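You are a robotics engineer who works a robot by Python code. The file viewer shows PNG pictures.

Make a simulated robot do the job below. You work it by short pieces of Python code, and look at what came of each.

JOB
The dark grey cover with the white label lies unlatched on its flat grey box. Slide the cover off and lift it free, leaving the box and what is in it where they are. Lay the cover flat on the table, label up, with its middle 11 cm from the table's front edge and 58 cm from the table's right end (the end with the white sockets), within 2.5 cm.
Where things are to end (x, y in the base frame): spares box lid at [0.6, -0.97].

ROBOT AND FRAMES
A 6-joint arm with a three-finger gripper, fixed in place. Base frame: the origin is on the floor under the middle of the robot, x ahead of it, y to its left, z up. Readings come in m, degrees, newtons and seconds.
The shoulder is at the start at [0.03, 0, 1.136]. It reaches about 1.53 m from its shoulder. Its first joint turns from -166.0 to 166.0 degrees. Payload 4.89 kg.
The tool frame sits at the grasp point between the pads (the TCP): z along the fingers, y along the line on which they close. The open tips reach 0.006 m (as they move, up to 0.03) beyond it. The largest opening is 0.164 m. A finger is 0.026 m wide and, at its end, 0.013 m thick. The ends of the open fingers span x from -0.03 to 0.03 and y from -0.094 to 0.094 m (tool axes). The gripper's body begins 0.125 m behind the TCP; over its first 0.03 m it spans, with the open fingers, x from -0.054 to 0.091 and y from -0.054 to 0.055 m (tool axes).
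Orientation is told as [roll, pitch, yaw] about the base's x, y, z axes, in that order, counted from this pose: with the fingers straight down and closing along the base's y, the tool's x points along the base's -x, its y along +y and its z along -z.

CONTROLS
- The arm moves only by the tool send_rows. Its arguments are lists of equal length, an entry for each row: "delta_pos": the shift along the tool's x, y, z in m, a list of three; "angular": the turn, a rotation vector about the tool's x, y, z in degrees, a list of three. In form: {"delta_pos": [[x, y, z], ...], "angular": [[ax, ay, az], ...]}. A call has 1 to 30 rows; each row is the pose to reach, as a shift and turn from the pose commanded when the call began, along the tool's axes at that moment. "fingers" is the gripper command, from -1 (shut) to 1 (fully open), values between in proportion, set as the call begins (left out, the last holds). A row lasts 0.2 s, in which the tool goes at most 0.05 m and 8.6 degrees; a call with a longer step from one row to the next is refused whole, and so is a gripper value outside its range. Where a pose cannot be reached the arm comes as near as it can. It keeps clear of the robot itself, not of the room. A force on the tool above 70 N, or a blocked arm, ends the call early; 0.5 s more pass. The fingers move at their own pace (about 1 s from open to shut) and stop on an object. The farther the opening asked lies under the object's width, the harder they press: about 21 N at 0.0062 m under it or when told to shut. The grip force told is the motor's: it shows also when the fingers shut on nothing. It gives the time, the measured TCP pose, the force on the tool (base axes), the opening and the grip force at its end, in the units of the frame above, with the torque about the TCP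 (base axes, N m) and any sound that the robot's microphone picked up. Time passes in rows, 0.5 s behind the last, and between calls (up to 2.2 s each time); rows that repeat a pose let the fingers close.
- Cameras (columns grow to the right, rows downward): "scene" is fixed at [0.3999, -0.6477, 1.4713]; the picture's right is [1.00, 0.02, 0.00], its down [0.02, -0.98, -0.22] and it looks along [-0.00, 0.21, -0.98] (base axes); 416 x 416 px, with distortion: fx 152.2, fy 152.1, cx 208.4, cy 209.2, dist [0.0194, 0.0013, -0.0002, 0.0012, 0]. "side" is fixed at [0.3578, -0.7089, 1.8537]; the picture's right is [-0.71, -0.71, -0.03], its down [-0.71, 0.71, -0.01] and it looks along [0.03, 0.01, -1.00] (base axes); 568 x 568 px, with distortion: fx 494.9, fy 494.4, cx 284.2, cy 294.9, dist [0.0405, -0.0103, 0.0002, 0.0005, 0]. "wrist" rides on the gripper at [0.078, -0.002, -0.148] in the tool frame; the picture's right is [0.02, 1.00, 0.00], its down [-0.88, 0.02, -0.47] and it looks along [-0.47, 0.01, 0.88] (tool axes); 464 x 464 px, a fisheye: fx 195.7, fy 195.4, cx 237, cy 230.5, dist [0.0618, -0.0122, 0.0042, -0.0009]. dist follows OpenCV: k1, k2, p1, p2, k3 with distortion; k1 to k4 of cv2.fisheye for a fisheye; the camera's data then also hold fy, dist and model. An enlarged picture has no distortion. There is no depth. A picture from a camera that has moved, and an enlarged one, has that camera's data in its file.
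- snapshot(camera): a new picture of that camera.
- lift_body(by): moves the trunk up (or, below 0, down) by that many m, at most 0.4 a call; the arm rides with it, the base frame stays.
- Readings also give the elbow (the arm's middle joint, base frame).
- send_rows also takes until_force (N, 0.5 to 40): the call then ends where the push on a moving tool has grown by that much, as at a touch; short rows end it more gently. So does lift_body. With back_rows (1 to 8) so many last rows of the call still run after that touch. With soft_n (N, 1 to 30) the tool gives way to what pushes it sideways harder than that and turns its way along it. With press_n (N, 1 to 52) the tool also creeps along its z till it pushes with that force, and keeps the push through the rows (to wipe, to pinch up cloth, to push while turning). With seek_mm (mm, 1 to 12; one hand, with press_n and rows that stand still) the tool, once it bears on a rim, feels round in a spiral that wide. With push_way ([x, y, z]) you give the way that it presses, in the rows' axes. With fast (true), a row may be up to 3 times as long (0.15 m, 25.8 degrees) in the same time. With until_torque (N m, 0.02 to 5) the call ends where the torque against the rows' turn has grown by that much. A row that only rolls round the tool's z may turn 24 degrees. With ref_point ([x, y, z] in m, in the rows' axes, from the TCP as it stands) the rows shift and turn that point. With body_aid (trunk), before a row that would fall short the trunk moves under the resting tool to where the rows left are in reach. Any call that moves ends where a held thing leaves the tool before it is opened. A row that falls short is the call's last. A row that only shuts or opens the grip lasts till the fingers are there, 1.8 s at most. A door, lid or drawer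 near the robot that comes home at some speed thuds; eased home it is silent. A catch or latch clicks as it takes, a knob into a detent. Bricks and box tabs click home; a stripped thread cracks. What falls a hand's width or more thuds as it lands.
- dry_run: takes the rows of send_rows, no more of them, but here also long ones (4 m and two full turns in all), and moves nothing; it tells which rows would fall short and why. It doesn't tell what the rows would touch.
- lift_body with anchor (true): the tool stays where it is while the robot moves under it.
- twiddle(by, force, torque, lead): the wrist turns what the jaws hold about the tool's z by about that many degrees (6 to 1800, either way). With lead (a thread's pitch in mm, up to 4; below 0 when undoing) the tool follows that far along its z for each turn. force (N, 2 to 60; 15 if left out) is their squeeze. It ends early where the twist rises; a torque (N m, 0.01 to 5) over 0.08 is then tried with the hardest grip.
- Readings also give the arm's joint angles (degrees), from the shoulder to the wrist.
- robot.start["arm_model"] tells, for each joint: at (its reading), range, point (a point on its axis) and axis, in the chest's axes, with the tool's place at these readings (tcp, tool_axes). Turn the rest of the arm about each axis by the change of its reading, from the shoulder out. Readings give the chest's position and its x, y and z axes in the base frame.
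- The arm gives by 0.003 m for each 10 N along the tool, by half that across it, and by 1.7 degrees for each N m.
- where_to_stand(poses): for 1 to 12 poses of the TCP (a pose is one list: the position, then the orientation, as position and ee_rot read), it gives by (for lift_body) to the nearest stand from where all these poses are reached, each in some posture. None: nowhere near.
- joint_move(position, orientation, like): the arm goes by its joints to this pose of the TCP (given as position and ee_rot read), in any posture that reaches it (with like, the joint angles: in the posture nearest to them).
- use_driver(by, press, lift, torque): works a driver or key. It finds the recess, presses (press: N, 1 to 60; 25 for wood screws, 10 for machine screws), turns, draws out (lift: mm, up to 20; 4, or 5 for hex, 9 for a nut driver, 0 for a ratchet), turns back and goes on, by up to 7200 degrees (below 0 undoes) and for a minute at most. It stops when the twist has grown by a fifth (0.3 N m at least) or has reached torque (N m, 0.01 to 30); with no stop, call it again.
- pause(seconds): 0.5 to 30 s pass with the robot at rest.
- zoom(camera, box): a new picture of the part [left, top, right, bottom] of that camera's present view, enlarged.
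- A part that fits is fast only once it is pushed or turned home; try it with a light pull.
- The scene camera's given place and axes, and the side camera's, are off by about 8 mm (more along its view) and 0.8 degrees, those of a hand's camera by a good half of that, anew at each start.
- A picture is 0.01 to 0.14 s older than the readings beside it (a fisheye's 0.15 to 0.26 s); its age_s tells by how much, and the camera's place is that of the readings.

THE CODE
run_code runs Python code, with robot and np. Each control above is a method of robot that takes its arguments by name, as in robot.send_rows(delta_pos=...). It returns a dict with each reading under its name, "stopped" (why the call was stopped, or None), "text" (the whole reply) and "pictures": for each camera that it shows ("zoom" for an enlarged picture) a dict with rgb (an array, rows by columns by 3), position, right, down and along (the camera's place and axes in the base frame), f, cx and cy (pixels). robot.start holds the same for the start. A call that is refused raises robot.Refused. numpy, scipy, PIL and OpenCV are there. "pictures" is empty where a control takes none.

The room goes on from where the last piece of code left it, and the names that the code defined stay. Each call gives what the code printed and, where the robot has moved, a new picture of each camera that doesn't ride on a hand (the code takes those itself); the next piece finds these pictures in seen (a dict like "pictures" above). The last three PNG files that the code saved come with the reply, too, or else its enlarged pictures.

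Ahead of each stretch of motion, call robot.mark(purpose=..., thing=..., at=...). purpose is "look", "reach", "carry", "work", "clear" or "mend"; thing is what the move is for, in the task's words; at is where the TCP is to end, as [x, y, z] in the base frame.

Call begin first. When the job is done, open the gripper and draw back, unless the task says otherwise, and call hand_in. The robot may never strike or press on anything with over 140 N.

Request:
begin()

```text
The code runs in /workdir/runs/start0.
time: 0.0
position: [0.0489, -0.5025, 1.0356]
ee_rot: [0.0, 0.0, 0.0]
ft_force: [-0.2, 0.7, -0.3]
wrist_torque: [-0.01, 0.01, 0.0]
opening: 0.1637
grasp_force: 0.1
joint angles: [87.9, 2.4, 0.0, 136.3, 0.0, 90.0, -87.9]
elbow: [0.0329, -0.0254, 1.7289]
trunk travel left (down, up): [-0.183, 0.207]
chest position: [-0.0003, -0.0002, 1.1359]
chest axes: [[1.0, 0.0002, 0.0], [-0.0002, 1.0, 0.0], [0.0, 0.0, 1.0]]
at 0 s; pictures: scene, side
```

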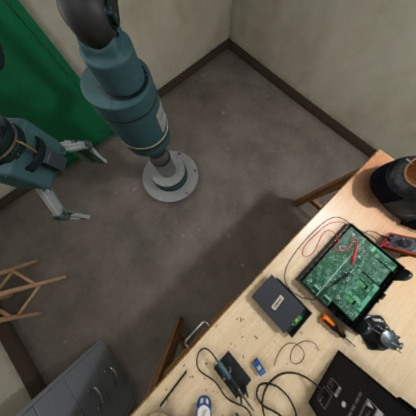

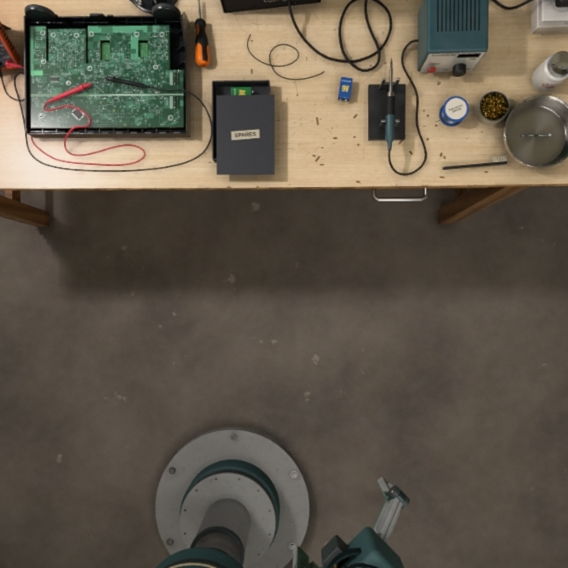

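```python
from PIL import Image
print(robot.start.keys())
print(robot.start['arm_model'])
z1=robot.zoom(camera="side", box=[190,65,310,185])
z2=robot.zoom(camera="scene", box=[240,265,320,345])
z3=robot.zoom(camera="side", box=[180,0,420,240])
for i,z in enumerate((z1,z2,z3)):
    p=z['pictures']['zoom']
    print({k:v for k,v in p.items() if k!='rgb'}, p['rgb'].shape)
    Image.fromarray(p['rgb']).save(f'z{i}.png')
for c in robot.start['pictures']:
    print(c,{k:v for k,v in robot.start['pictures'][c].items() if k!='rgb'})
```

```text
dict_keys(['stopped', 'text', 'time', 'position', 'ee_rot', 'ft_force', 'wrist_torque', 'opening', 'grasp_force', 'joint angles', 'elbow', 'trunk travel left (down, up)', 'chest position', 'chest axes', 'pictures', 'arm_model'])
{'at': [87.93, 2.41, 0.0, 136.33, 0.0, 90.0, -87.94], 'range': [[-164.0, 164.0], [-52.0, 84.0], [0.0, 0.0], [28.0, 167.0], [-164.0, 164.0], [-115.0, 115.0], [-172.0, 172.0]], 'point': [[0.03, 0.0, -0.178], [0.03, 0.0, 0.0], [0.0303, -0.0075, 0.1777], [0.0309, -0.025, 0.5923], [0.0445, -0.4026, 0.1965], [0.0481, -0.5025, 0.1965], [0.0481, -0.5025, 0.1315]], 'axis': [[0.0, 0.0, -1.0], [0.0, 0.0, 0.0], [0.0, 0.0, 0.0], [0.0, 0.0, 0.0], [0.0361, -0.9994, 0.0], [0.9993, 0.0361, -0.0001], [-0.0001, 0.0, -1.0]], 'slides': [False, False, False, False, False, False, False], 'tcp': [0.0481, -0.5025, -0.1005], 'tool_axes': [[-1.0, -0.0001, 0.0001], [-0.0001, 1.0, 0.0], [-0.0001, 0.0, -1.0]]}
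{'position': array([ 0.3578, -0.7089,  1.8537]), 'right': array([-0.7066, -0.7069, -0.0327]), 'down': array([-0.7069,  0.7072, -0.0114]), 'along': array([ 0.0312,  0.015 , -0.9994]), 'f': 2348.6, 'cx': 445.6, 'cy': 1085.9, 'age_s': 0.065} (568, 568, 3)
{'position': array([ 0.3999, -0.6477,  1.4713]), 'right': array([0.9998, 0.0192, 0.    ]), 'down': array([ 0.0187, -0.9764, -0.2151]), 'along': array([-0.0041,  0.215 , -0.9766]), 'f': 802.2, 'cx': -163.2, 'cy': -289.5, 'age_s': 0.107} (416, 416, 3)
{'position': array([ 0.3578, -0.7089,  1.8537]), 'right': array([-0.7066, -0.7069, -0.0327]), 'down': array([-0.7069,  0.7072, -0.0114]), 'along': array([ 0.0312,  0.015 , -0.9994]), 'f': 1175.1, 'cx': 246.7, 'cy': 695.1, 'age_s': 0.065} (568, 568, 3)
scene {'position': array([ 0.3999, -0.6477,  1.4713]), 'right': array([0.9998, 0.0192, 0.    ]), 'down': array([ 0.0187, -0.9764, -0.2151]), 'along': array([-0.0041,  0.215 , -0.9766]), 'f': 152.2, 'cx': 208.4, 'cy': 209.2, 'fy': 152.1, 'dist': array([ 0.0194,  0.0013, -0.0002,  0.0012,  0.    ]), 'model': 'radial', 'age_s': 0.107}
wrist {'position': array([-0.0306, -0.5037,  1.1846]), 'right': array([-2.150e-02,  9.998e-01, -9.000e-04]), 'down': array([0.8809, 0.0194, 0.4728]), 'along': array([ 0.4727,  0.0093, -0.8811]), 'f': 195.7, 'cx': 237.0, 'cy': 230.5, 'fy': 195.4, 'dist': array([ 0.0618, -0.0122,  0.0042, -0.0009]), 'model': 'fisheye', 'age_s': 0.211}
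side {'position': array([ 0.3578, -0.7089,  1.8537]), 'right': array([-0.7066, -0.7069, -0.0327]), 'down': array([-0.7069,  0.7072, -0.0114]), 'along': array([ 0.0312,  0.015 , -0.9994]), 'f': 494.9, 'cx': 284.2, 'cy': 294.9, 'fy': 494.4, 'dist': array([ 0.0405, -0.0103,  0.0002,  0.0005,  0.    ]), 'model': 'radial', 'age_s': 0.065}
at 0 s; pictures: z0.png, z1.png, z2.png
```

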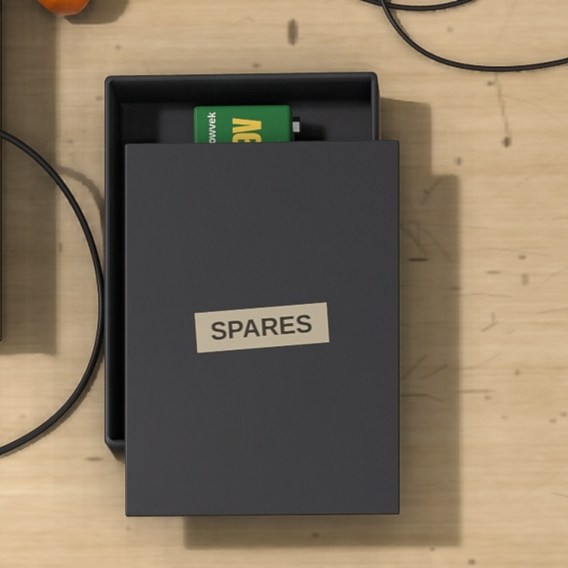

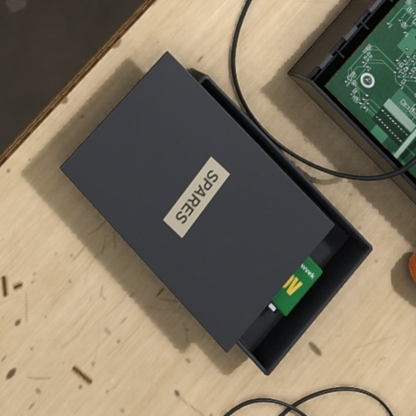

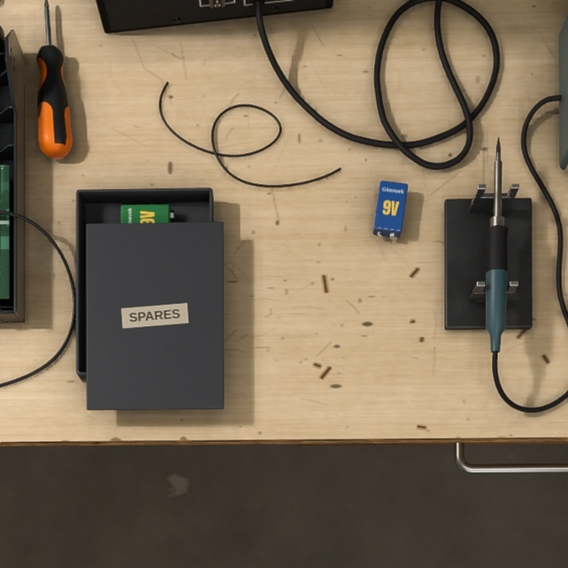

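```python
def ray(p,u,v):
    d=p['along']+p['right']*(u-p['cx'])/p['f']+p['down']*(v-p['cy'])/p['f']
    return np.array(p['position']),d/np.linalg.norm(d)
def tri(*rs):
    A=np.zeros((3,3));b=np.zeros(3)
    for o,d in rs:
        M=np.eye(3)-np.outer(d,d);A+=M;b+=M@o
    x=np.linalg.solve(A,b)
    return x,[np.linalg.norm(np.cross(x-o,d)) for o,d in rs]
def onz(r,z):
    o,d=r;return o+d*(z-o[2])/d[2]
P1=z1['pictures']['zoom'];P2=z2['pictures']['zoom'];P3=z3['pictures']['zoom']
np.set_printoptions(precision=4,suppress=True)
pairs={'cFL':((125,143),(335,223)),'cFR':((399,140),(226,352)),'cNR':((400,514),(60,167)),'cNL':((126,516),(167,51)),
'bFL':((105,75),(374,247)),'bFR':((378,72),(268,376)),'bNL':((105,443),(194,68)),
'lab1':((195,313),(230,174)),'lab2':((327,302),(182,238)),'lab3':((329,342),(163,220)),'lab4':((198,353),(211,156)),
'spot':((293,31),(315,348))}
for k,(a,b) in pairs.items():
    print(k,*tri(ray(P1,*a),ray(P2,*b)))
print('crumb',tri(ray(P3,325,283),ray(P2,82,375)))
print('crumb2',tri(ray(P3,326,372),ray(P2,5,286)))
z4=robot.zoom(camera="scene", box=[180,260,340,416])
Image.fromarray(z4['pictures']['zoom']['rgb']).resize((832,832),Image.LANCZOS).save('a.png')
z5=robot.zoom(camera="scene", box=[245,270,315,340])
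Image.fromarray(z5['pictures']['zoom']['rgb']).resize((1040,1040),Image.LANCZOS).point(lambda v:int(255*(v/255)**0.6)).save('b.png')
Image.fromarray(robot.start['pictures']['wrist']['rgb']).resize((928,928),Image.LANCZOS).save('c.png')
```

```text
cFL [ 0.8162 -0.9053  0.7409] [np.float64(0.0046514856824338095), np.float64(0.004651485682434066)]
cFR [ 0.7177 -0.9951  0.7502] [np.float64(0.006565875128275365), np.float64(0.006565875128275552)]
cNR [ 0.5961 -0.8712  0.7351] [np.float64(0.0054979926591536875), np.float64(0.005497992659153596)]
cNL [ 0.6961 -0.7804  0.7191] [np.float64(0.004149287388908059), np.float64(0.0041492873889081225)]
bFL [ 0.8457 -0.9218  0.7416] [np.float64(0.0049587764183136075), np.float64(0.00495877641831342)]
bFR [ 0.7487 -1.0113  0.7492] [np.float64(0.005900494984759695), np.float64(0.005900494984759772)]
bNL [ 0.7463 -0.8044  0.6587] [np.float64(0.006749222470051497), np.float64(0.006749222470051594)]
lab1 [ 0.7344 -0.8711  0.7398] [np.float64(0.004833998992394985), np.float64(0.004833998992394899)]
lab2 [ 0.6902 -0.9178  0.7451] [np.float64(0.005687735799415863), np.float64(0.0056877357994159)]
lab3 [ 0.6757 -0.9049  0.7454] [np.float64(0.005835862633819171), np.float64(0.00583586263381938)]
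lab4 [ 0.7211 -0.8589  0.7363] [np.float64(0.004637085927691211), np.float64(0.004637085927691265)]
spot [ 0.8031 -1.005   0.7198] [np.float64(0.006173758091417861), np.float64(0.0061737580914179)]
crumb (array([ 0.6124, -1.0266,  0.7257]), [np.float64(0.007695662912577208), np.float64(0.007695662912577099)])
crumb2 (array([ 0.5522, -0.9667,  0.7218]), [np.float64(0.007125849721529041), np.float64(0.007125849721529046)])
at 0 s; pictures: a.png, b.png, c.png
```

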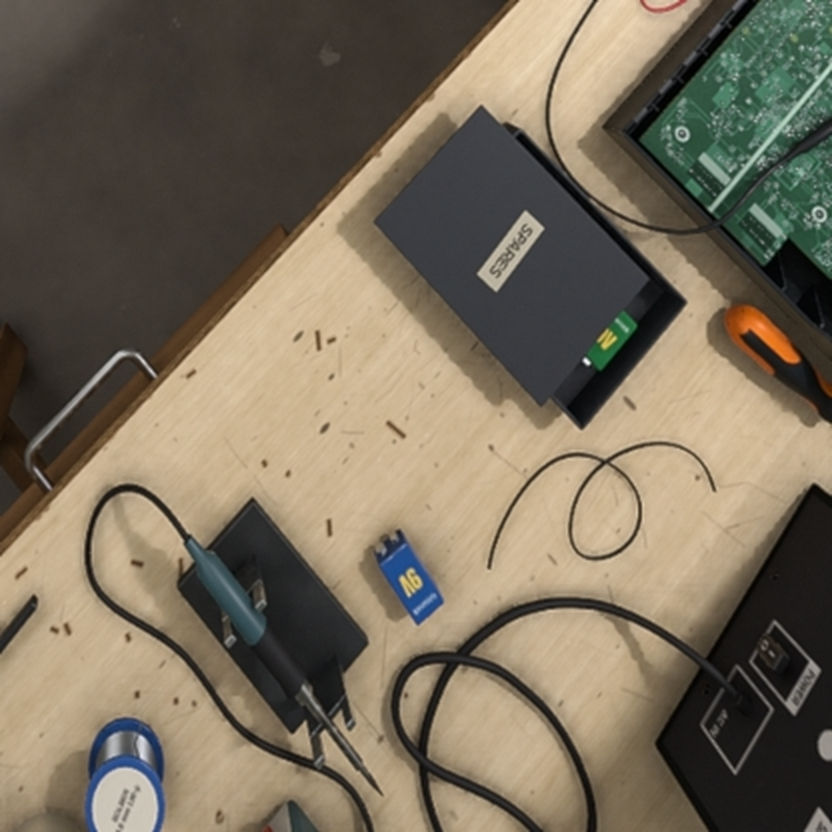

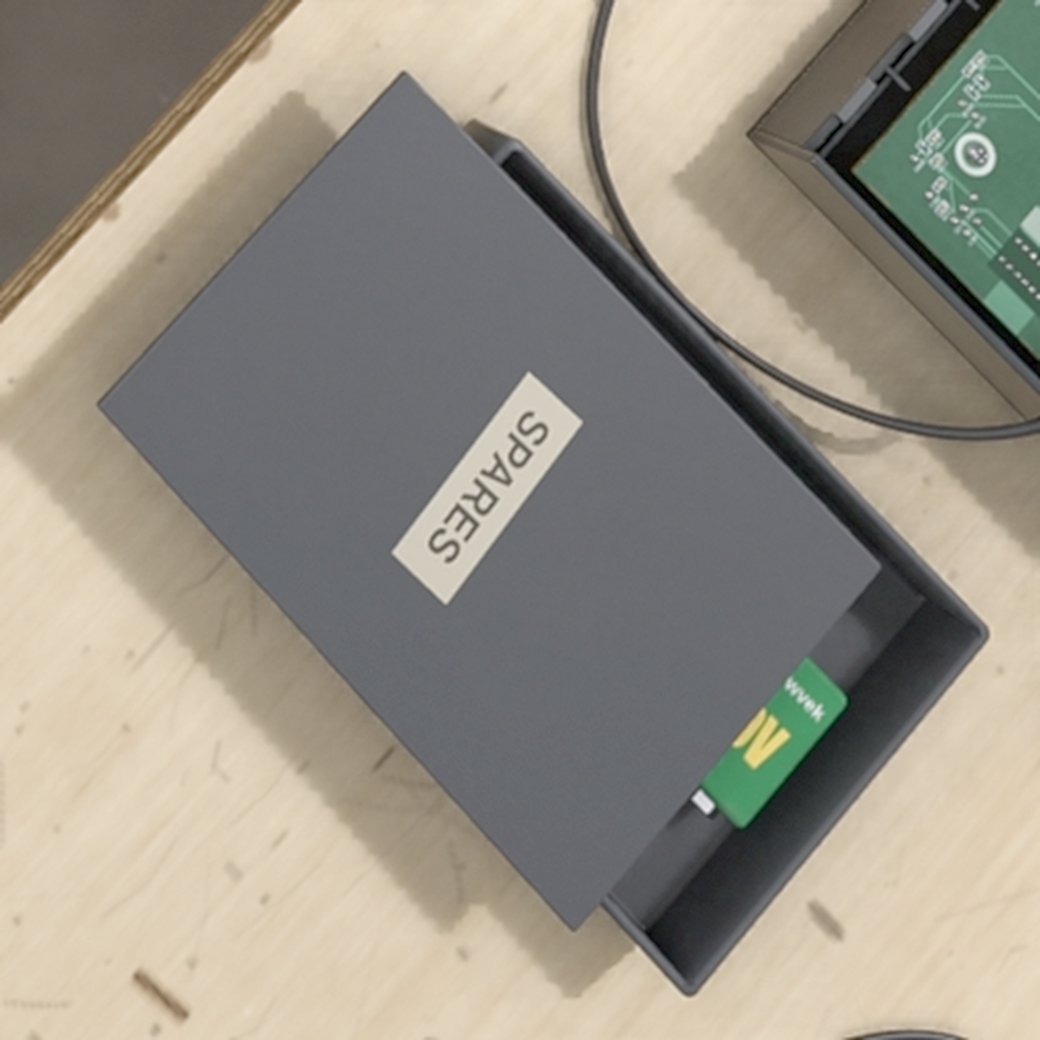

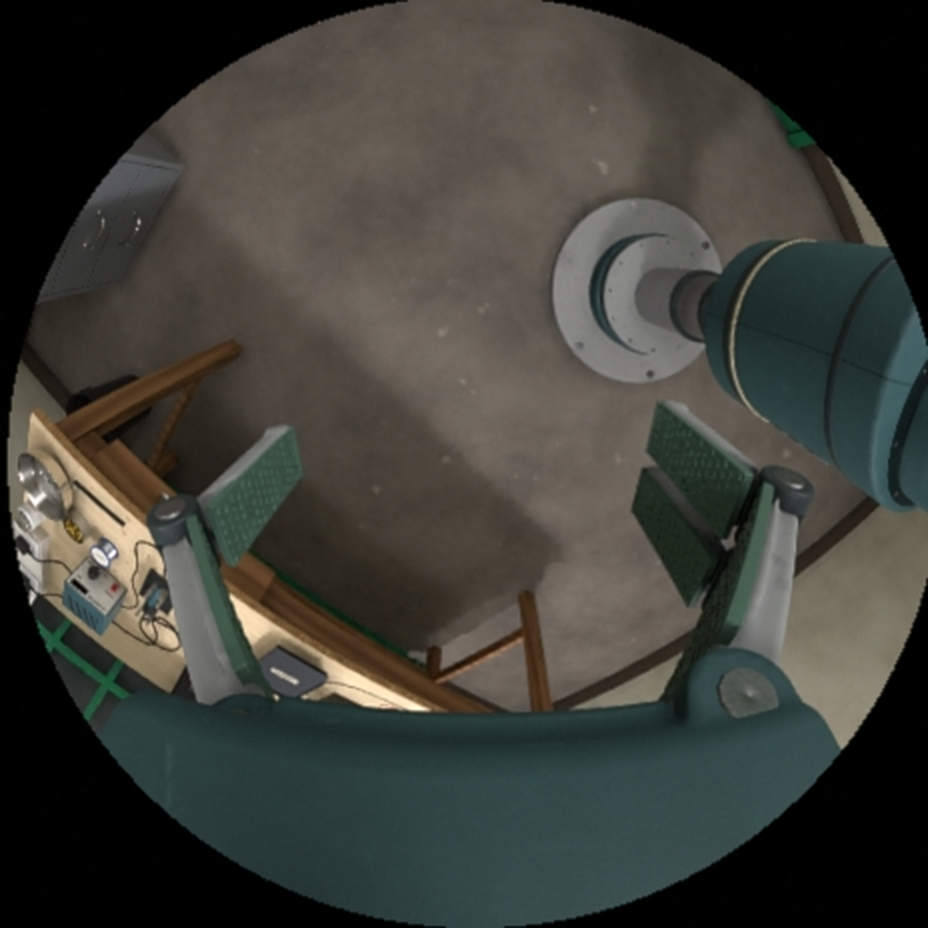

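```python
w1=robot.zoom(camera="wrist", box=[115,305,180,370])
W1=w1['pictures']['zoom']
print({k:v for k,v in W1.items() if k!='rgb'},W1['rgb'].shape)
def show(p,name,s=2,g=0.7):
    im=Image.fromarray(p['rgb']); im=im.resize((int(im.width*s),int(im.height*s)),Image.LANCZOS).point(lambda v:int(255*(v/255)**g)); im.save(name)
show(W1,'a.png')
s1=robot.zoom(camera="side", box=[205,140,245,180]);S1=s1['pictures']['zoom'];show(S1,'b.png',1.5,0.5)
s2=robot.zoom(camera="scene", box=[262,270,290,298]);S2=s2['pictures']['zoom'];show(S2,'c.png',2,0.5)
```

```text
{'position': array([-0.0306, -0.5037,  1.1846]), 'right': array([-0.0215,  0.9998, -0.0009]), 'down': array([0.8809, 0.0194, 0.4728]), 'along': array([ 0.4727,  0.0093, -0.8811]), 'f': 833.5, 'cx': 712.2, 'cy': -339.5, 'age_s': 0.211} (464, 464, 3)
at 0 s; pictures: a.png, b.png, c.png
```

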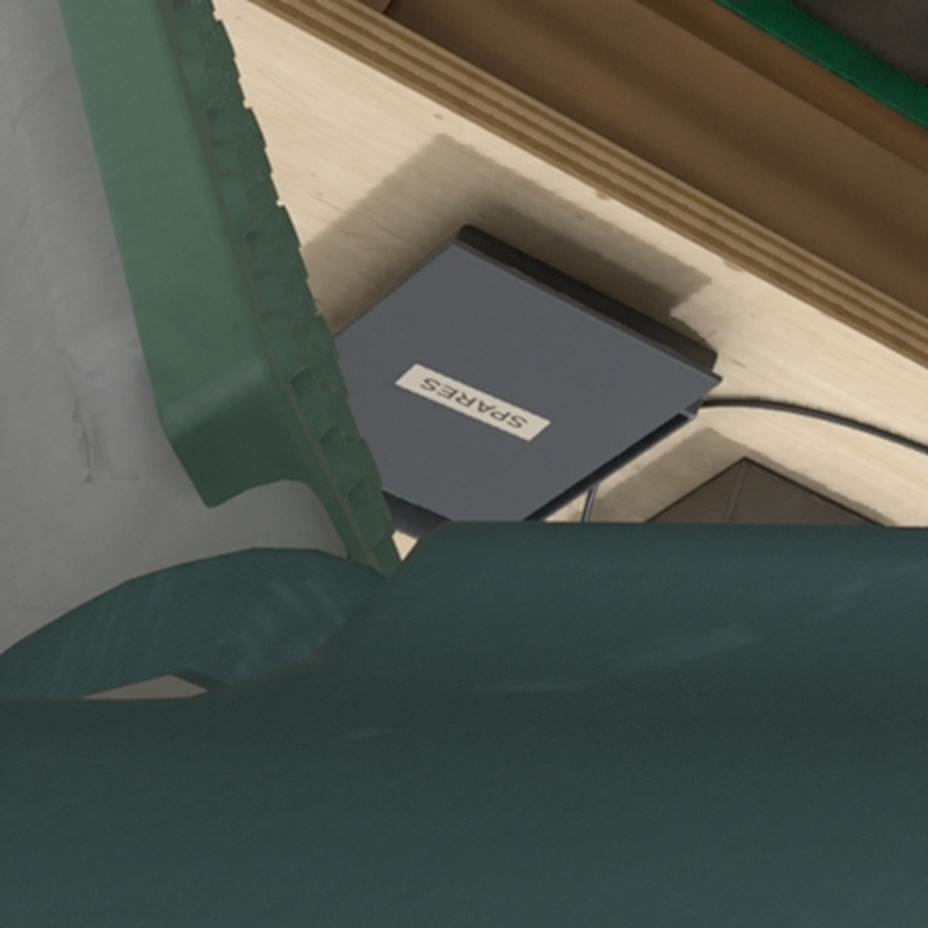

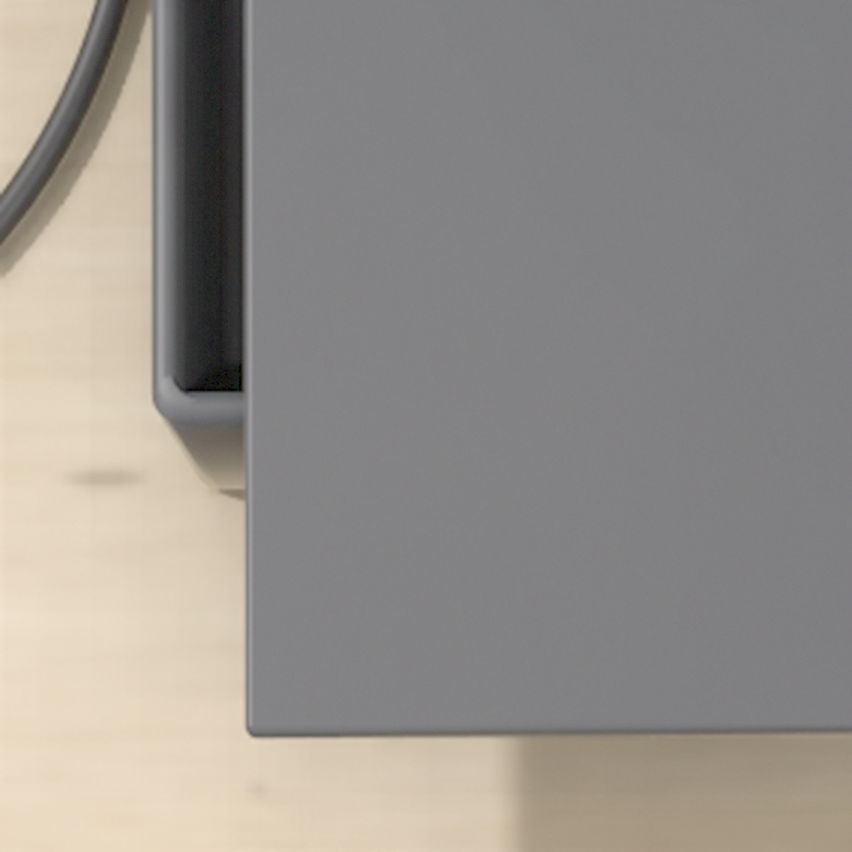

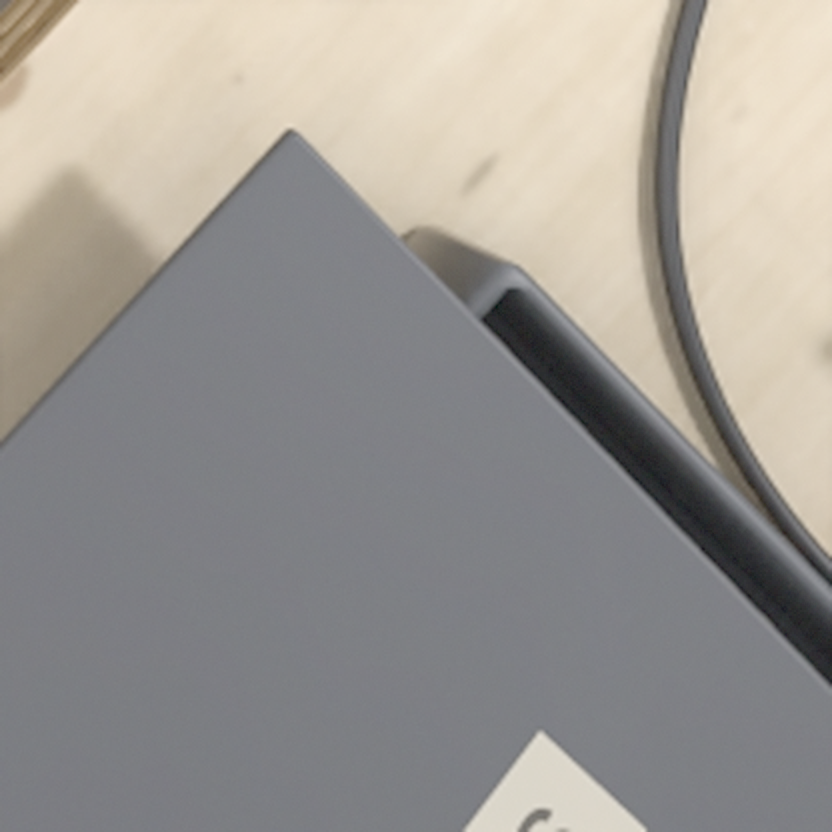

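```python
wp={'cNR':(452,243),'cNL':(720,380),'lab1':(531,441),'lab2':(395,382),'lab3':(416,364),'lab4':(551,422),'bNL':(697,412)}
for k,(u,v) in wp.items():
    rw=ray(W1,u/2,v/2)
    print(k,'side+wrist',*tri(ray(P1,*pairs[k][0]),rw))
    print(k,'scene+wrist',*tri(ray(P2,*pairs[k][1]),rw))
print('bNL bottom',tri(ray(S1,208/1.5,488/1.5),ray(W1,718/2,355/2)),tri(ray(S2,425/2,228/2),ray(W1,718/2,355/2)))
print('spot',tri(ray(S1,105/1.5,477/1.5),ray(W1,733/2,360/2)),tri(ray(S2,482/2,172/2),ray(W1,733/2,360/2)))
w2=robot.zoom(camera="wrist", box=[134,318,170,354]);W2=w2['pictures']['zoom'];show(W2,'a.png',2,0.5)
w3=robot.zoom(camera="wrist", box=[60,190,180,310]);show(w3['pictures']['zoom'],'b.png',2,0.7)
w4=robot.zoom(camera="wrist", box=[300,190,420,310]);show(w4['pictures']['zoom'],'c.png',2,0.7)
```

```text
cNR side+wrist [ 0.5895 -0.8624  0.79  ] [np.float64(0.00032125283011720713), np.float64(0.00032125283011730774)]
cNR scene+wrist [ 0.5736 -0.853   0.8   ] [np.float64(0.0005363598464012459), np.float64(0.0005363598464011689)]
cNL side+wrist [ 0.6776 -0.7749  0.7903] [np.float64(0.00133444652136994), np.float64(0.001334446521369739)]
cNL scene+wrist [ 0.661  -0.769   0.7993] [np.float64(0.0008332492269068133), np.float64(0.0008332492269070723)]
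lab1 side+wrist [ 0.7207 -0.8617  0.7917] [np.float64(0.0004929668144099938), np.float64(0.0004929668144098336)]
lab1 scene+wrist [ 0.7025 -0.8541  0.801 ] [np.float64(0.0004946711602433771), np.float64(0.0004946711602435256)]
lab2 side+wrist [ 0.6813 -0.9079  0.7906] [np.float64(0.0008656747370324059), np.float64(0.0008656747370322189)]
lab2 scene+wrist [ 0.663  -0.8988  0.8005] [np.float64(0.00022113181118770079), np.float64(0.00022113181118758738)]
lab3 side+wrist [ 0.6675 -0.8955  0.7911] [np.float64(0.0008491523269497309), np.float64(0.000849152326949535)]
lab3 scene+wrist [ 0.6495 -0.8866  0.8011] [np.float64(0.00029215973895741), np.float64(0.00029215973895733554)]
lab4 side+wrist [ 0.7067 -0.8499  0.7916] [np.float64(0.0007489183983397592), np.float64(0.0007489183983399344)]
lab4 scene+wrist [ 0.689  -0.8424  0.8008] [np.float64(3.287190132482115e-05), np.float64(3.2871901324731394e-05)]
bNL side+wrist [ 0.7098 -0.792   0.7854] [np.float64(0.0012966300646129634), np.float64(0.0012966300646128836)]
bNL scene+wrist [ 0.6805 -0.7809  0.801 ] [np.float64(0.001002486331765131), np.float64(0.0010024863317650624)]
bNL bottom (array([ 0.7071, -0.7913,  0.7634]), [np.float64(0.0009810084744625313), np.float64(0.000981008474462482)]) (array([ 0.6901, -0.7857,  0.7729]), [np.float64(2.066400821665548e-05), np.float64(2.0664008216859502e-05)])
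spot (array([ 0.7159, -0.786 ,  0.7608]), [np.float64(0.002371050963314149), np.float64(0.0023710509633142122)]) (array([ 0.6995, -0.7804,  0.7698]), [np.float64(0.0017991443991391954), np.float64(0.0017991443991391043)])
at 0 s; pictures: a.png, b.png, c.png
```

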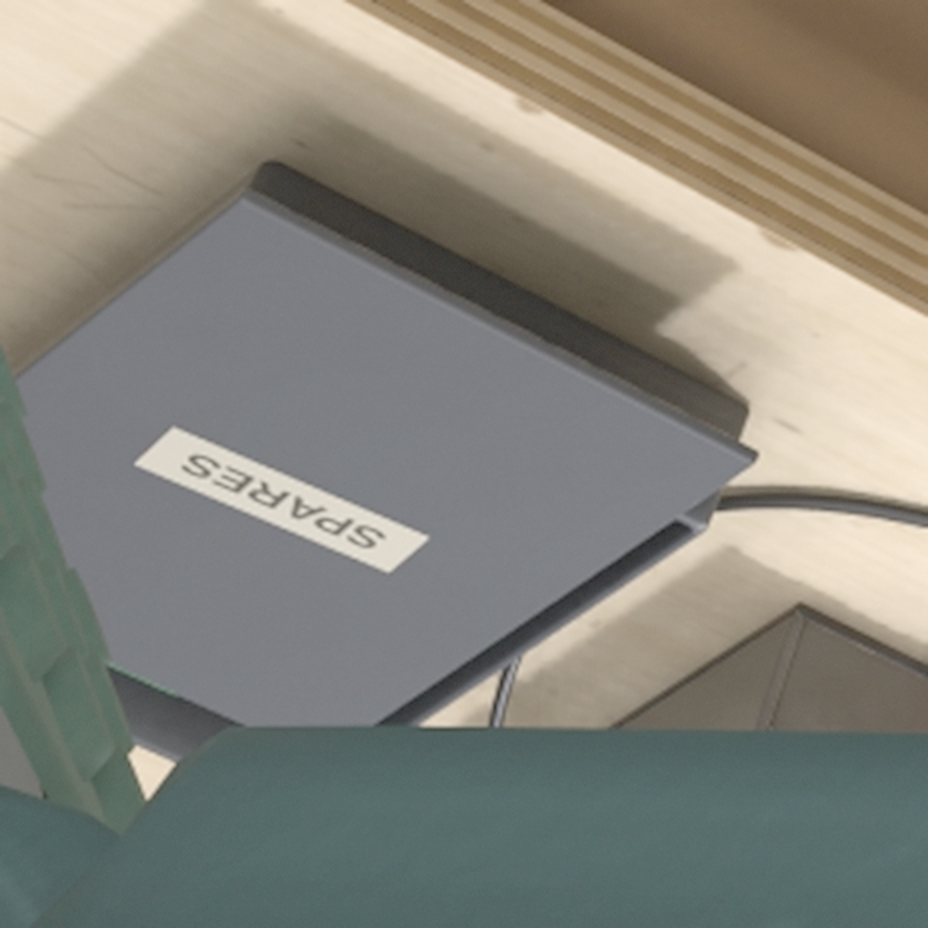

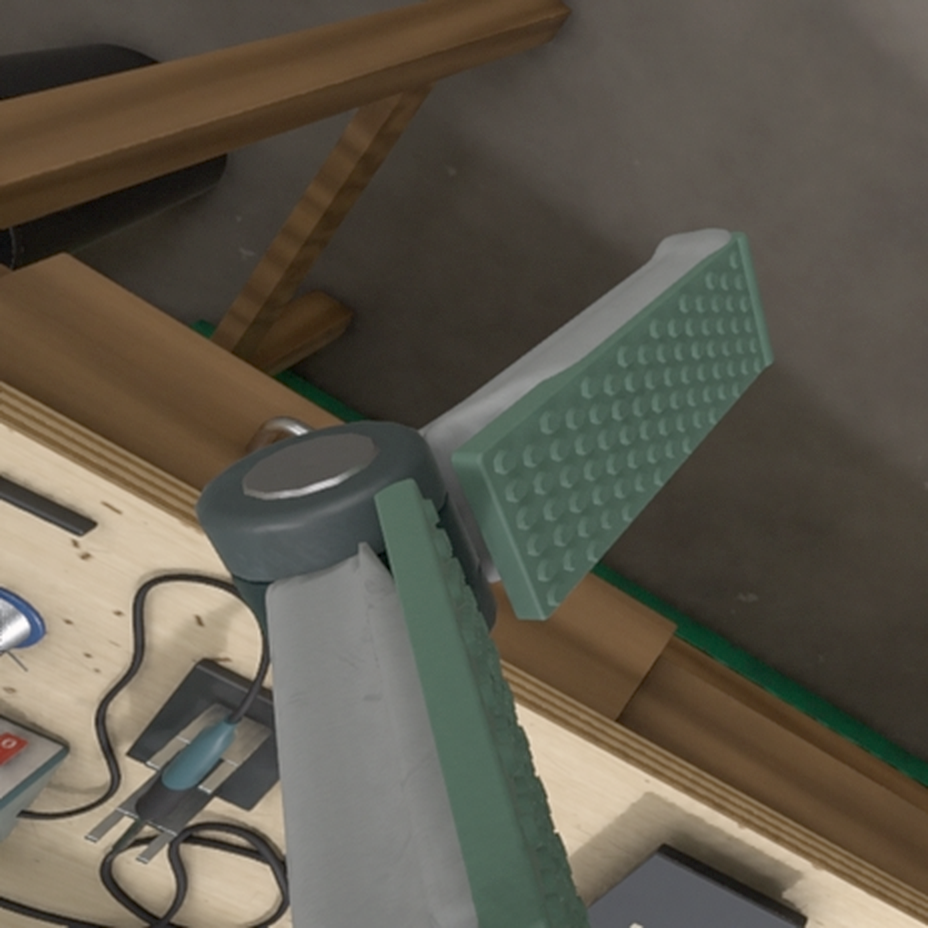

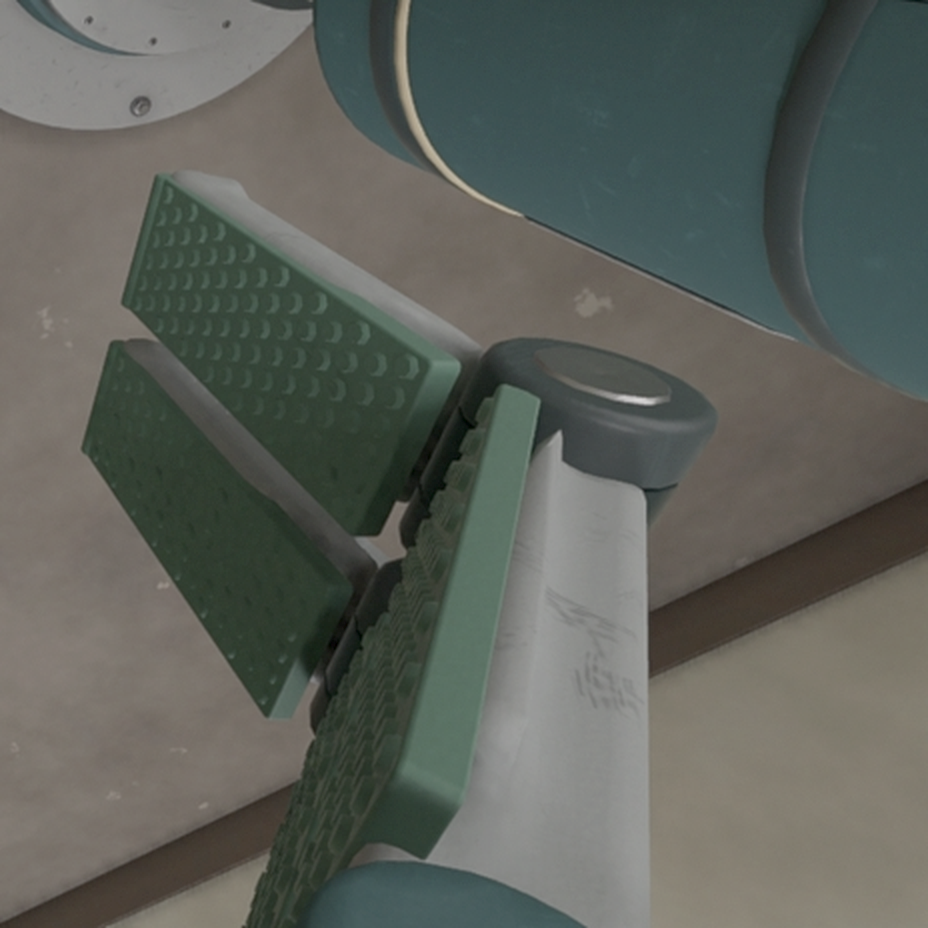

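```python
from scipy.spatial.transform import Rotation as Rot
R0=np.diag([-1.,1,-1])
def Rof(e): return Rot.from_euler('xyz',e,degrees=True).as_matrix()@R0
for k in ('cFL','cFR','cNR','cNL'): print(k,onz(ray(P1,*pairs[k][0]),0.7905),onz(ray(P2,*pairs[k][1]),0.80))
for k in ('bFL','bFR','bNL'): print(k,onz(ray(P1,*pairs[k][0]),0.7875))
print('edge',onz(ray(P3,10,441),0.76),onz(ray(P3,560,437),0.76))
print(robot.where_to_stand(poses=[[0.64,-0.83,0.81,0,0,134.5],[0.55,-0.92,0.78,0,0,134.5],[0.60,-0.80,0.81,0,0,134.5]])['text'])
p0=np.array(robot.start['position']);Rs=Rof([0,0,0])
tgt=np.array([0.64,-0.83,0.81])
n=10
dp=[(Rs.T@((tgt-p0)*(i+1)/n)).tolist() for i in range(n)]
an=[[0,0,225.3*(i+1)/n] for i in range(n)]
print(robot.dry_run(delta_pos=dp,angular=an)['text'])
f1=robot.zoom(camera="wrist", box=[90,205,170,285]);F1=f1['pictures']['zoom'];show(F1,'a.png',2,0.7)
f2=robot.zoom(camera="wrist", box=[295,195,405,305]);F2=f2['pictures']['zoom'];show(F2,'b.png',2,0.7)
f3=robot.zoom(camera="scene", box=[10,125,120,235]);F3=f3['pictures']['zoom'];show(F3,'c.png',2,0.7)
```

```text
cFL [ 0.7995 -0.894   0.7905] [ 0.7788 -0.8868  0.8   ]
cFR [ 0.7106 -0.9825  0.7905] [ 0.6897 -0.9729  0.8   ]
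cNR [ 0.5895 -0.8621  0.7905] [ 0.5738 -0.8525  0.8   ]
cNL [ 0.6781 -0.7736  0.7905] [ 0.661  -0.7681  0.8   ]
bFL [ 0.8296 -0.9102  0.7875]
bFR [ 0.7406 -0.9986  0.7875]
bNL [ 0.7096 -0.7907  0.7875]
edge [ 0.7182 -0.704   0.76  ] [ 0.3557 -1.0665  0.76  ]
by: 0.0
every row is in reach
at 0 s; pictures: scene, side, a.png, b.png, c.png
```

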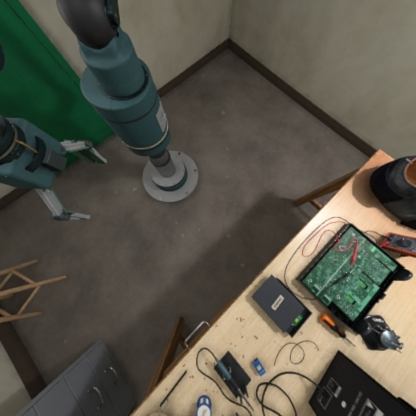

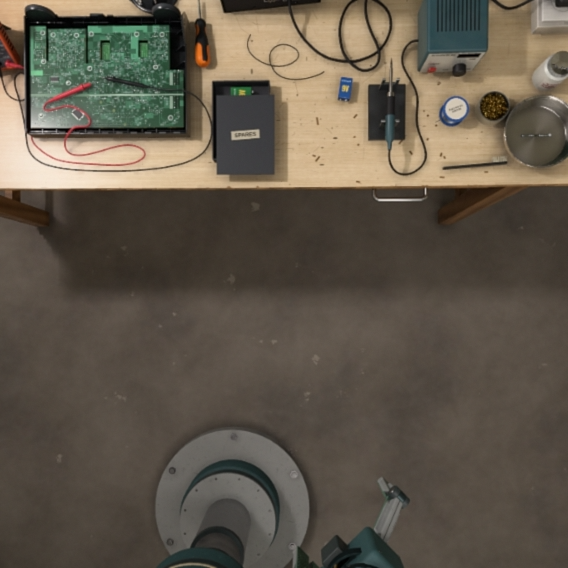

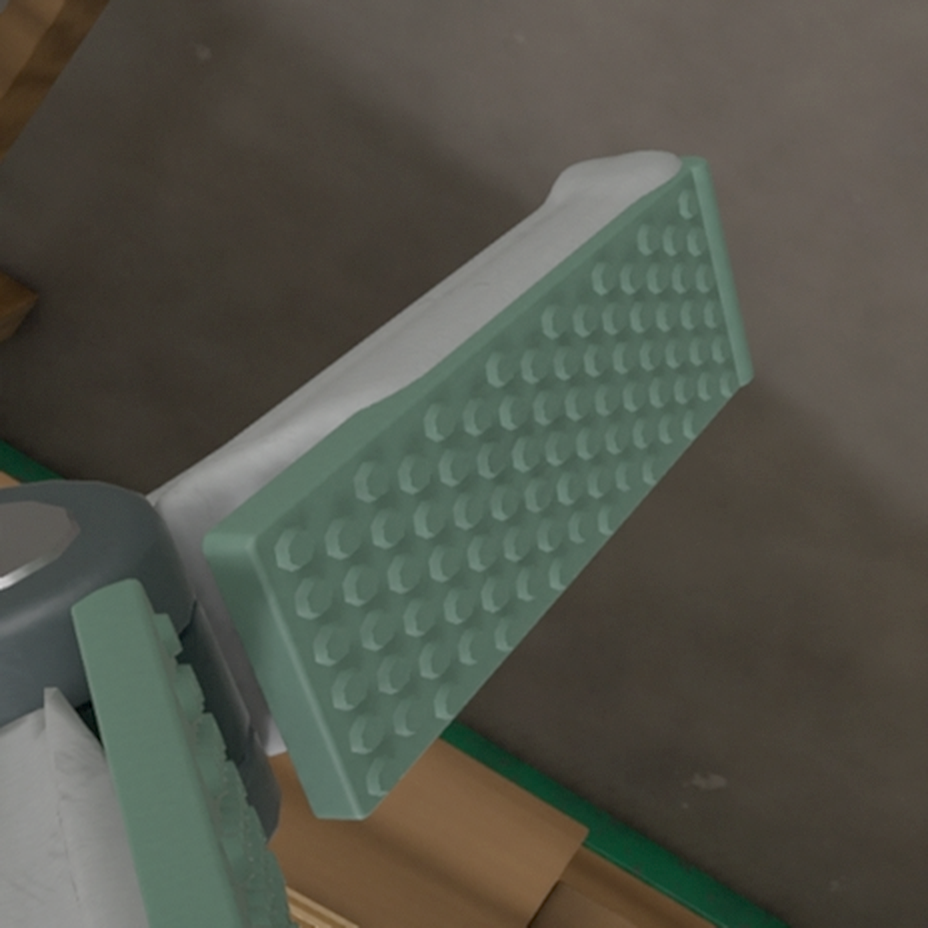

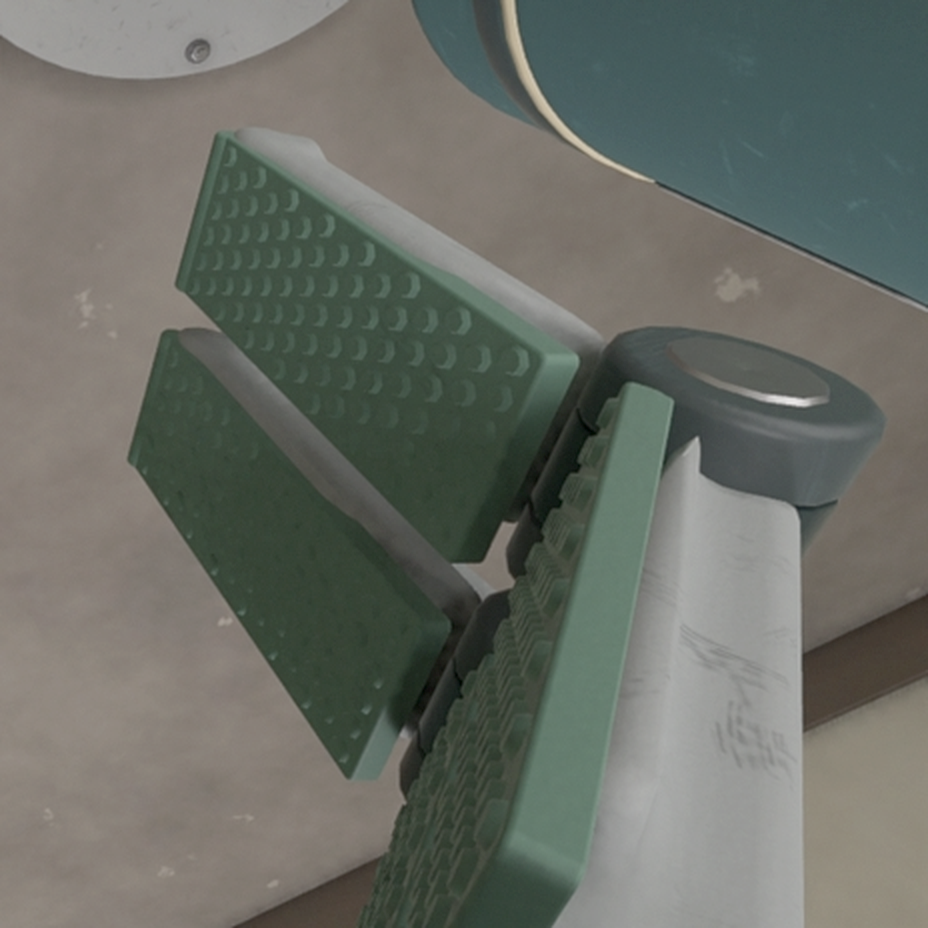

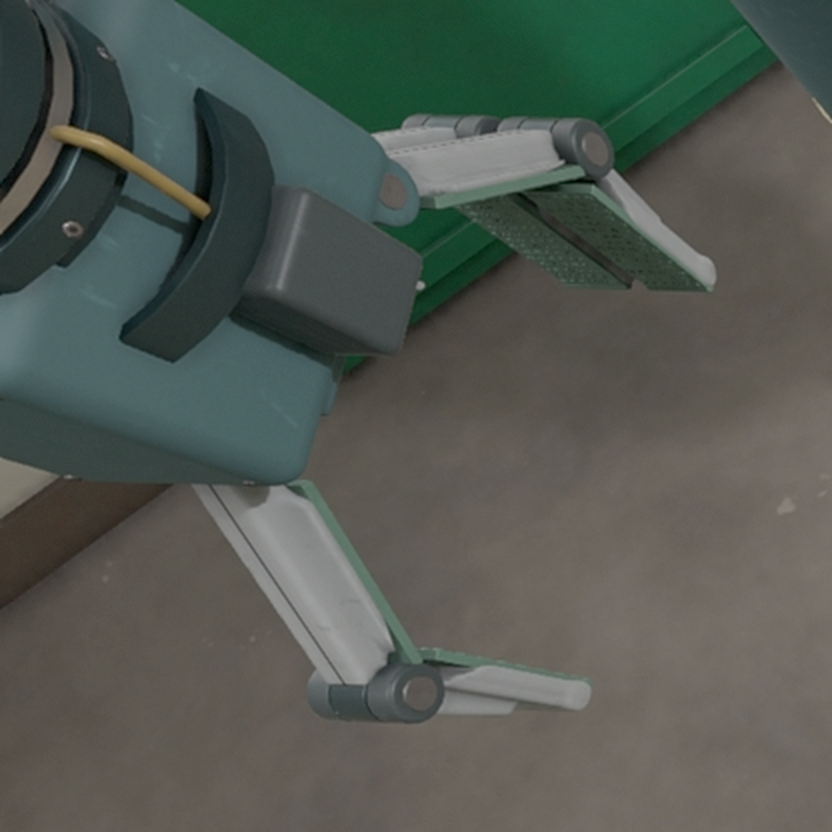

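```python
def toolray(p,u,v,pos,R):
    o,d=ray(p,u,v);return R.T@(o-pos),R.T@d
def ony(r,y):
    o,d=r;return o+d*(y-o[1])/d[1]
for n_,(u,v) in {'s tip +x':(706,159),'s tip -x':(752,380),'s base +x':(255,540),'s base -x':(364,818)}.items():
    print(n_,ony(toolray(F1,u/2,v/2,p0,Rs),-0.0818))
for n_,(u,v) in {'d1 tip +x':(216,133),'d1 tip -x':(176,287),'d2 tip +x':(162,332),'d2 tip -x':(128,460),'d1 base +x':(543,353),'d1 base -x':(451,562),'d2 base +x':(430,622),'d2 base -x':(350,778)}.items():
    print(n_,ony(toolray(F2,u/2,v/2,p0,Rs),0.0818))
print(toolray(F1,0,0,p0,Rs)[0])
```

```text
s tip +x [ 0.0123 -0.0818  0.0058]
s tip -x [-0.0133 -0.0818  0.005 ]
s base +x [ 0.0139 -0.0818 -0.0616]
s base -x [-0.0102 -0.0818 -0.0621]
d1 tip +x [0.0274 0.0818 0.0077]
d1 tip -x [0.0019 0.0818 0.0072]
d2 tip +x [-0.0066  0.0818  0.0078]
d2 tip -x [-0.0322  0.0818  0.0076]
d1 base +x [ 0.0294  0.0818 -0.0605]
d1 base -x [ 0.0046  0.0818 -0.061 ]
d2 base +x [-0.003   0.0818 -0.0618]
d2 base -x [-0.0285  0.0818 -0.061 ]
[ 0.0795 -0.0012 -0.149 ]
at 0 s; pictures: none, as the robot has not moved
```

```python
cmd={'p':p0.copy(),'R':Rs.copy()}
def rows_for(ps,Rv):
    return [(cmd['R'].T@(np.array(p)-cmd['p'])).tolist() for p in ps],[list(map(float,r)) for r in Rv]
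def go(ps,Rv=None,**kw):
    if Rv is None: Rv=[[0,0,0]]*len(ps)
    dp,an=rows_for(ps,Rv)
    r=robot.send_rows(delta_pos=dp,angular=an,**kw)
    if r['stopped']:
        cmd['p']=np.array(r['position']);cmd['R']=Rof(r['ee_rot'])
    else:
        cmd['p']=np.array(ps[-1],float);cmd['R']=cmd['R']@Rot.from_rotvec(Rv[-1],degrees=True).as_matrix()
    print(r['text']);return r
pre=np.array([0.638,-0.826,0.86])
mid=np.array([0.535,-0.770,0.905])
robot.mark(purpose="reach",thing="dark grey cover with the white label",at=[0.638,-0.826,0.808])
w=np.ones(25);w[0]=0.4;w[1]=0.75;w[-1]=0.6;s=np.cumsum(w)/w.sum()
rA=go([p0+(mid-p0)*t for t in s],[[0,0,195*t] for t in s],fingers=0.74)
A0=robot.snapshot(camera="wrist")['pictures']['wrist'];show(A0,'a.png',2,0.7)
A1=robot.zoom(camera="wrist",box=[180,0,400,220])['pictures']['zoom'];show(A1,'b.png',2,0.7)
```

```text
time: 5.4
position: [0.5359, -0.7696, 0.9035]
ee_rot: [-0.1, -0.1, 165.2]
ft_force: [0.1, -0.6, -0.5]
wrist_torque: [-0.01, 0.04, 0.04]
opening: 0.1429
grasp_force: 0.1
joint angles: [56.7, 43.9, 0.0, 131.4, 0.0, 90.2, 138.2]
elbow: [0.2569, -0.3437, 1.5645]
joints allow a turn about the tool's z of: [30.0, -310.0]
trunk travel left (down, up): [-0.183, 0.207]
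chest position: [-0.0003, -0.0003, 1.1359]
chest axes: [[1.0, 0.0, 0.0], [0.0, 1.0, 0.0001], [0.0, -0.0001, 1.0]]
at 5 s; pictures: scene, side, a.png, b.png
```

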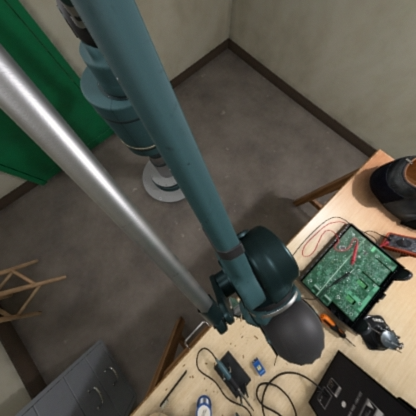

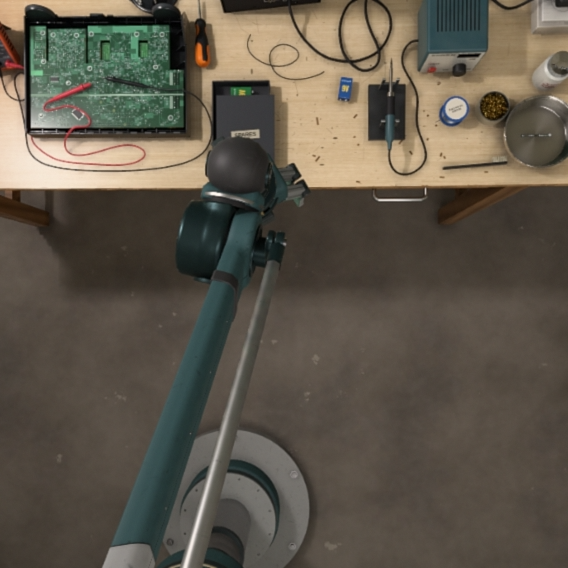

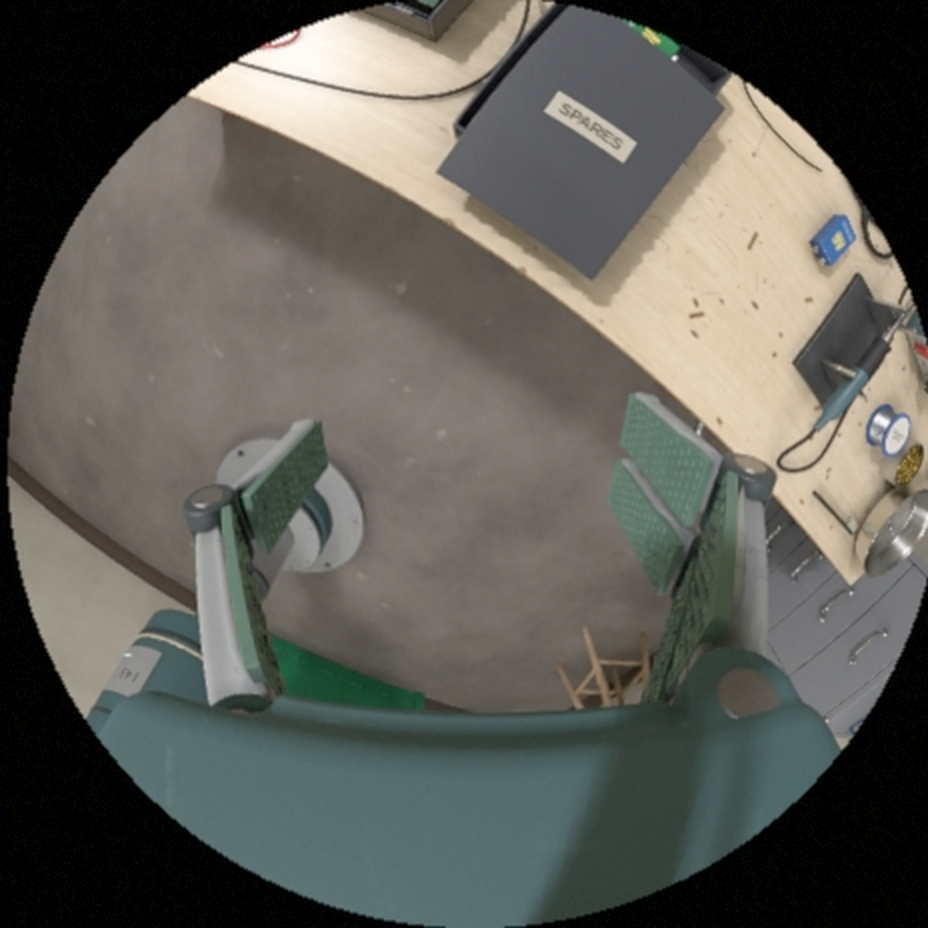

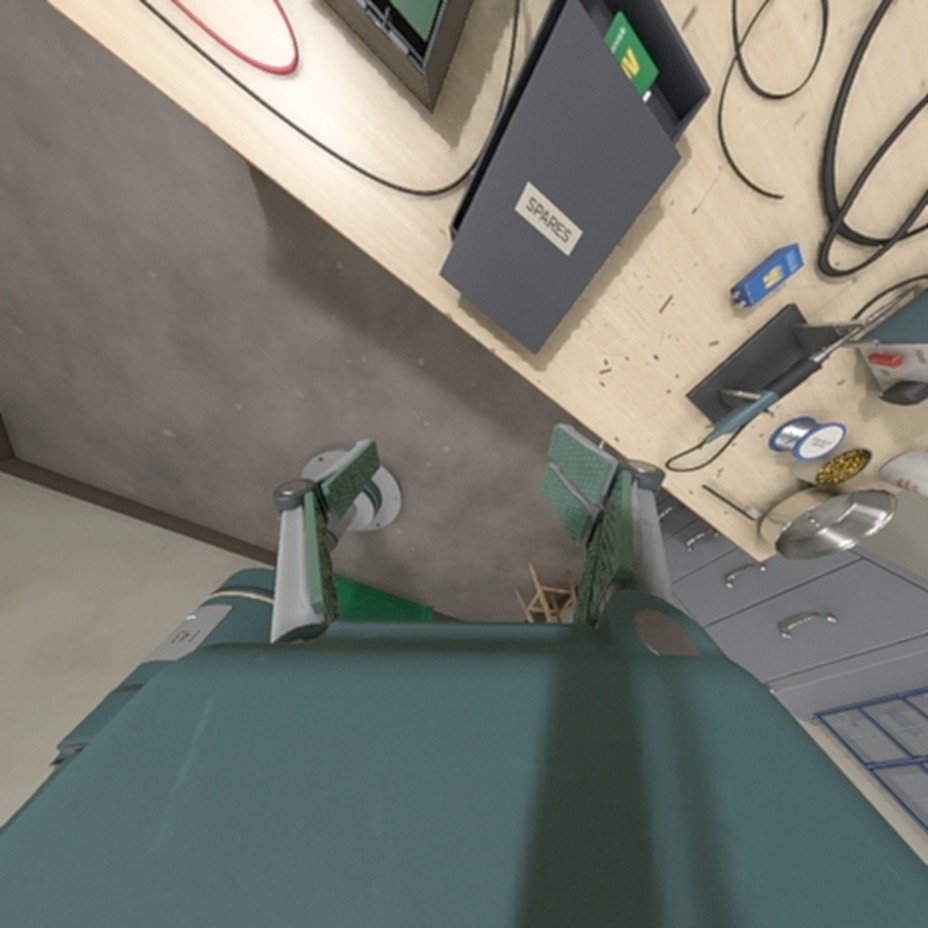

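```python
ra=robot.zoom(camera="wrist",box=[215,55,320,145]);A2=ra['pictures']['zoom'];show(A2,'a.png',2,0.8)
A3=robot.zoom(camera="wrist",box=[290,105,390,185])['pictures']['zoom'];show(A3,'b.png',2,1.2)
A4=robot.zoom(camera="wrist",box=[140,150,330,290])['pictures']['zoom'];show(A4,'c.png',3,0.8)
for p in (A1,A2,A3,A4): print({k:v for k,v in p.items() if k!='rgb'})
print(ra['text'])
```

```text
{'position': array([ 0.6108, -0.7877,  1.0519]), 'right': array([-0.2371, -0.9715, -0.002 ]), 'down': array([-0.855 ,  0.2076,  0.4753]), 'along': array([-0.4614,  0.1144, -0.8798]), 'f': 108.2, 'cx': 231.8, 'cy': 231.8, 'age_s': 0.231}
{'position': array([ 0.6108, -0.7877,  1.0519]), 'right': array([-0.2371, -0.9715, -0.002 ]), 'down': array([-0.855 ,  0.2076,  0.4753]), 'along': array([-0.4614,  0.1144, -0.8798]), 'f': 584.2, 'cx': 101.3, 'cy': 734.8, 'age_s': 0.231}
{'position': array([ 0.6108, -0.7877,  1.0519]), 'right': array([-0.2371, -0.9715, -0.002 ]), 'down': array([-0.855 ,  0.2076,  0.4753]), 'along': array([-0.4614,  0.1144, -0.8798]), 'f': 557.5, 'cx': -156.6, 'cy': 554.0, 'age_s': 0.231}
{'position': array([ 0.6108, -0.7877,  1.0519]), 'right': array([-0.2371, -0.9715, -0.002 ]), 'down': array([-0.855 ,  0.2076,  0.4753]), 'along': array([-0.4614,  0.1144, -0.8798]), 'f': 423.6, 'cx': 237.5, 'cy': 259.4, 'age_s': 0.231}
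2.99 times; it has an f, cx and cy of its own
at 5 s; pictures: a.png, b.png, c.png
```

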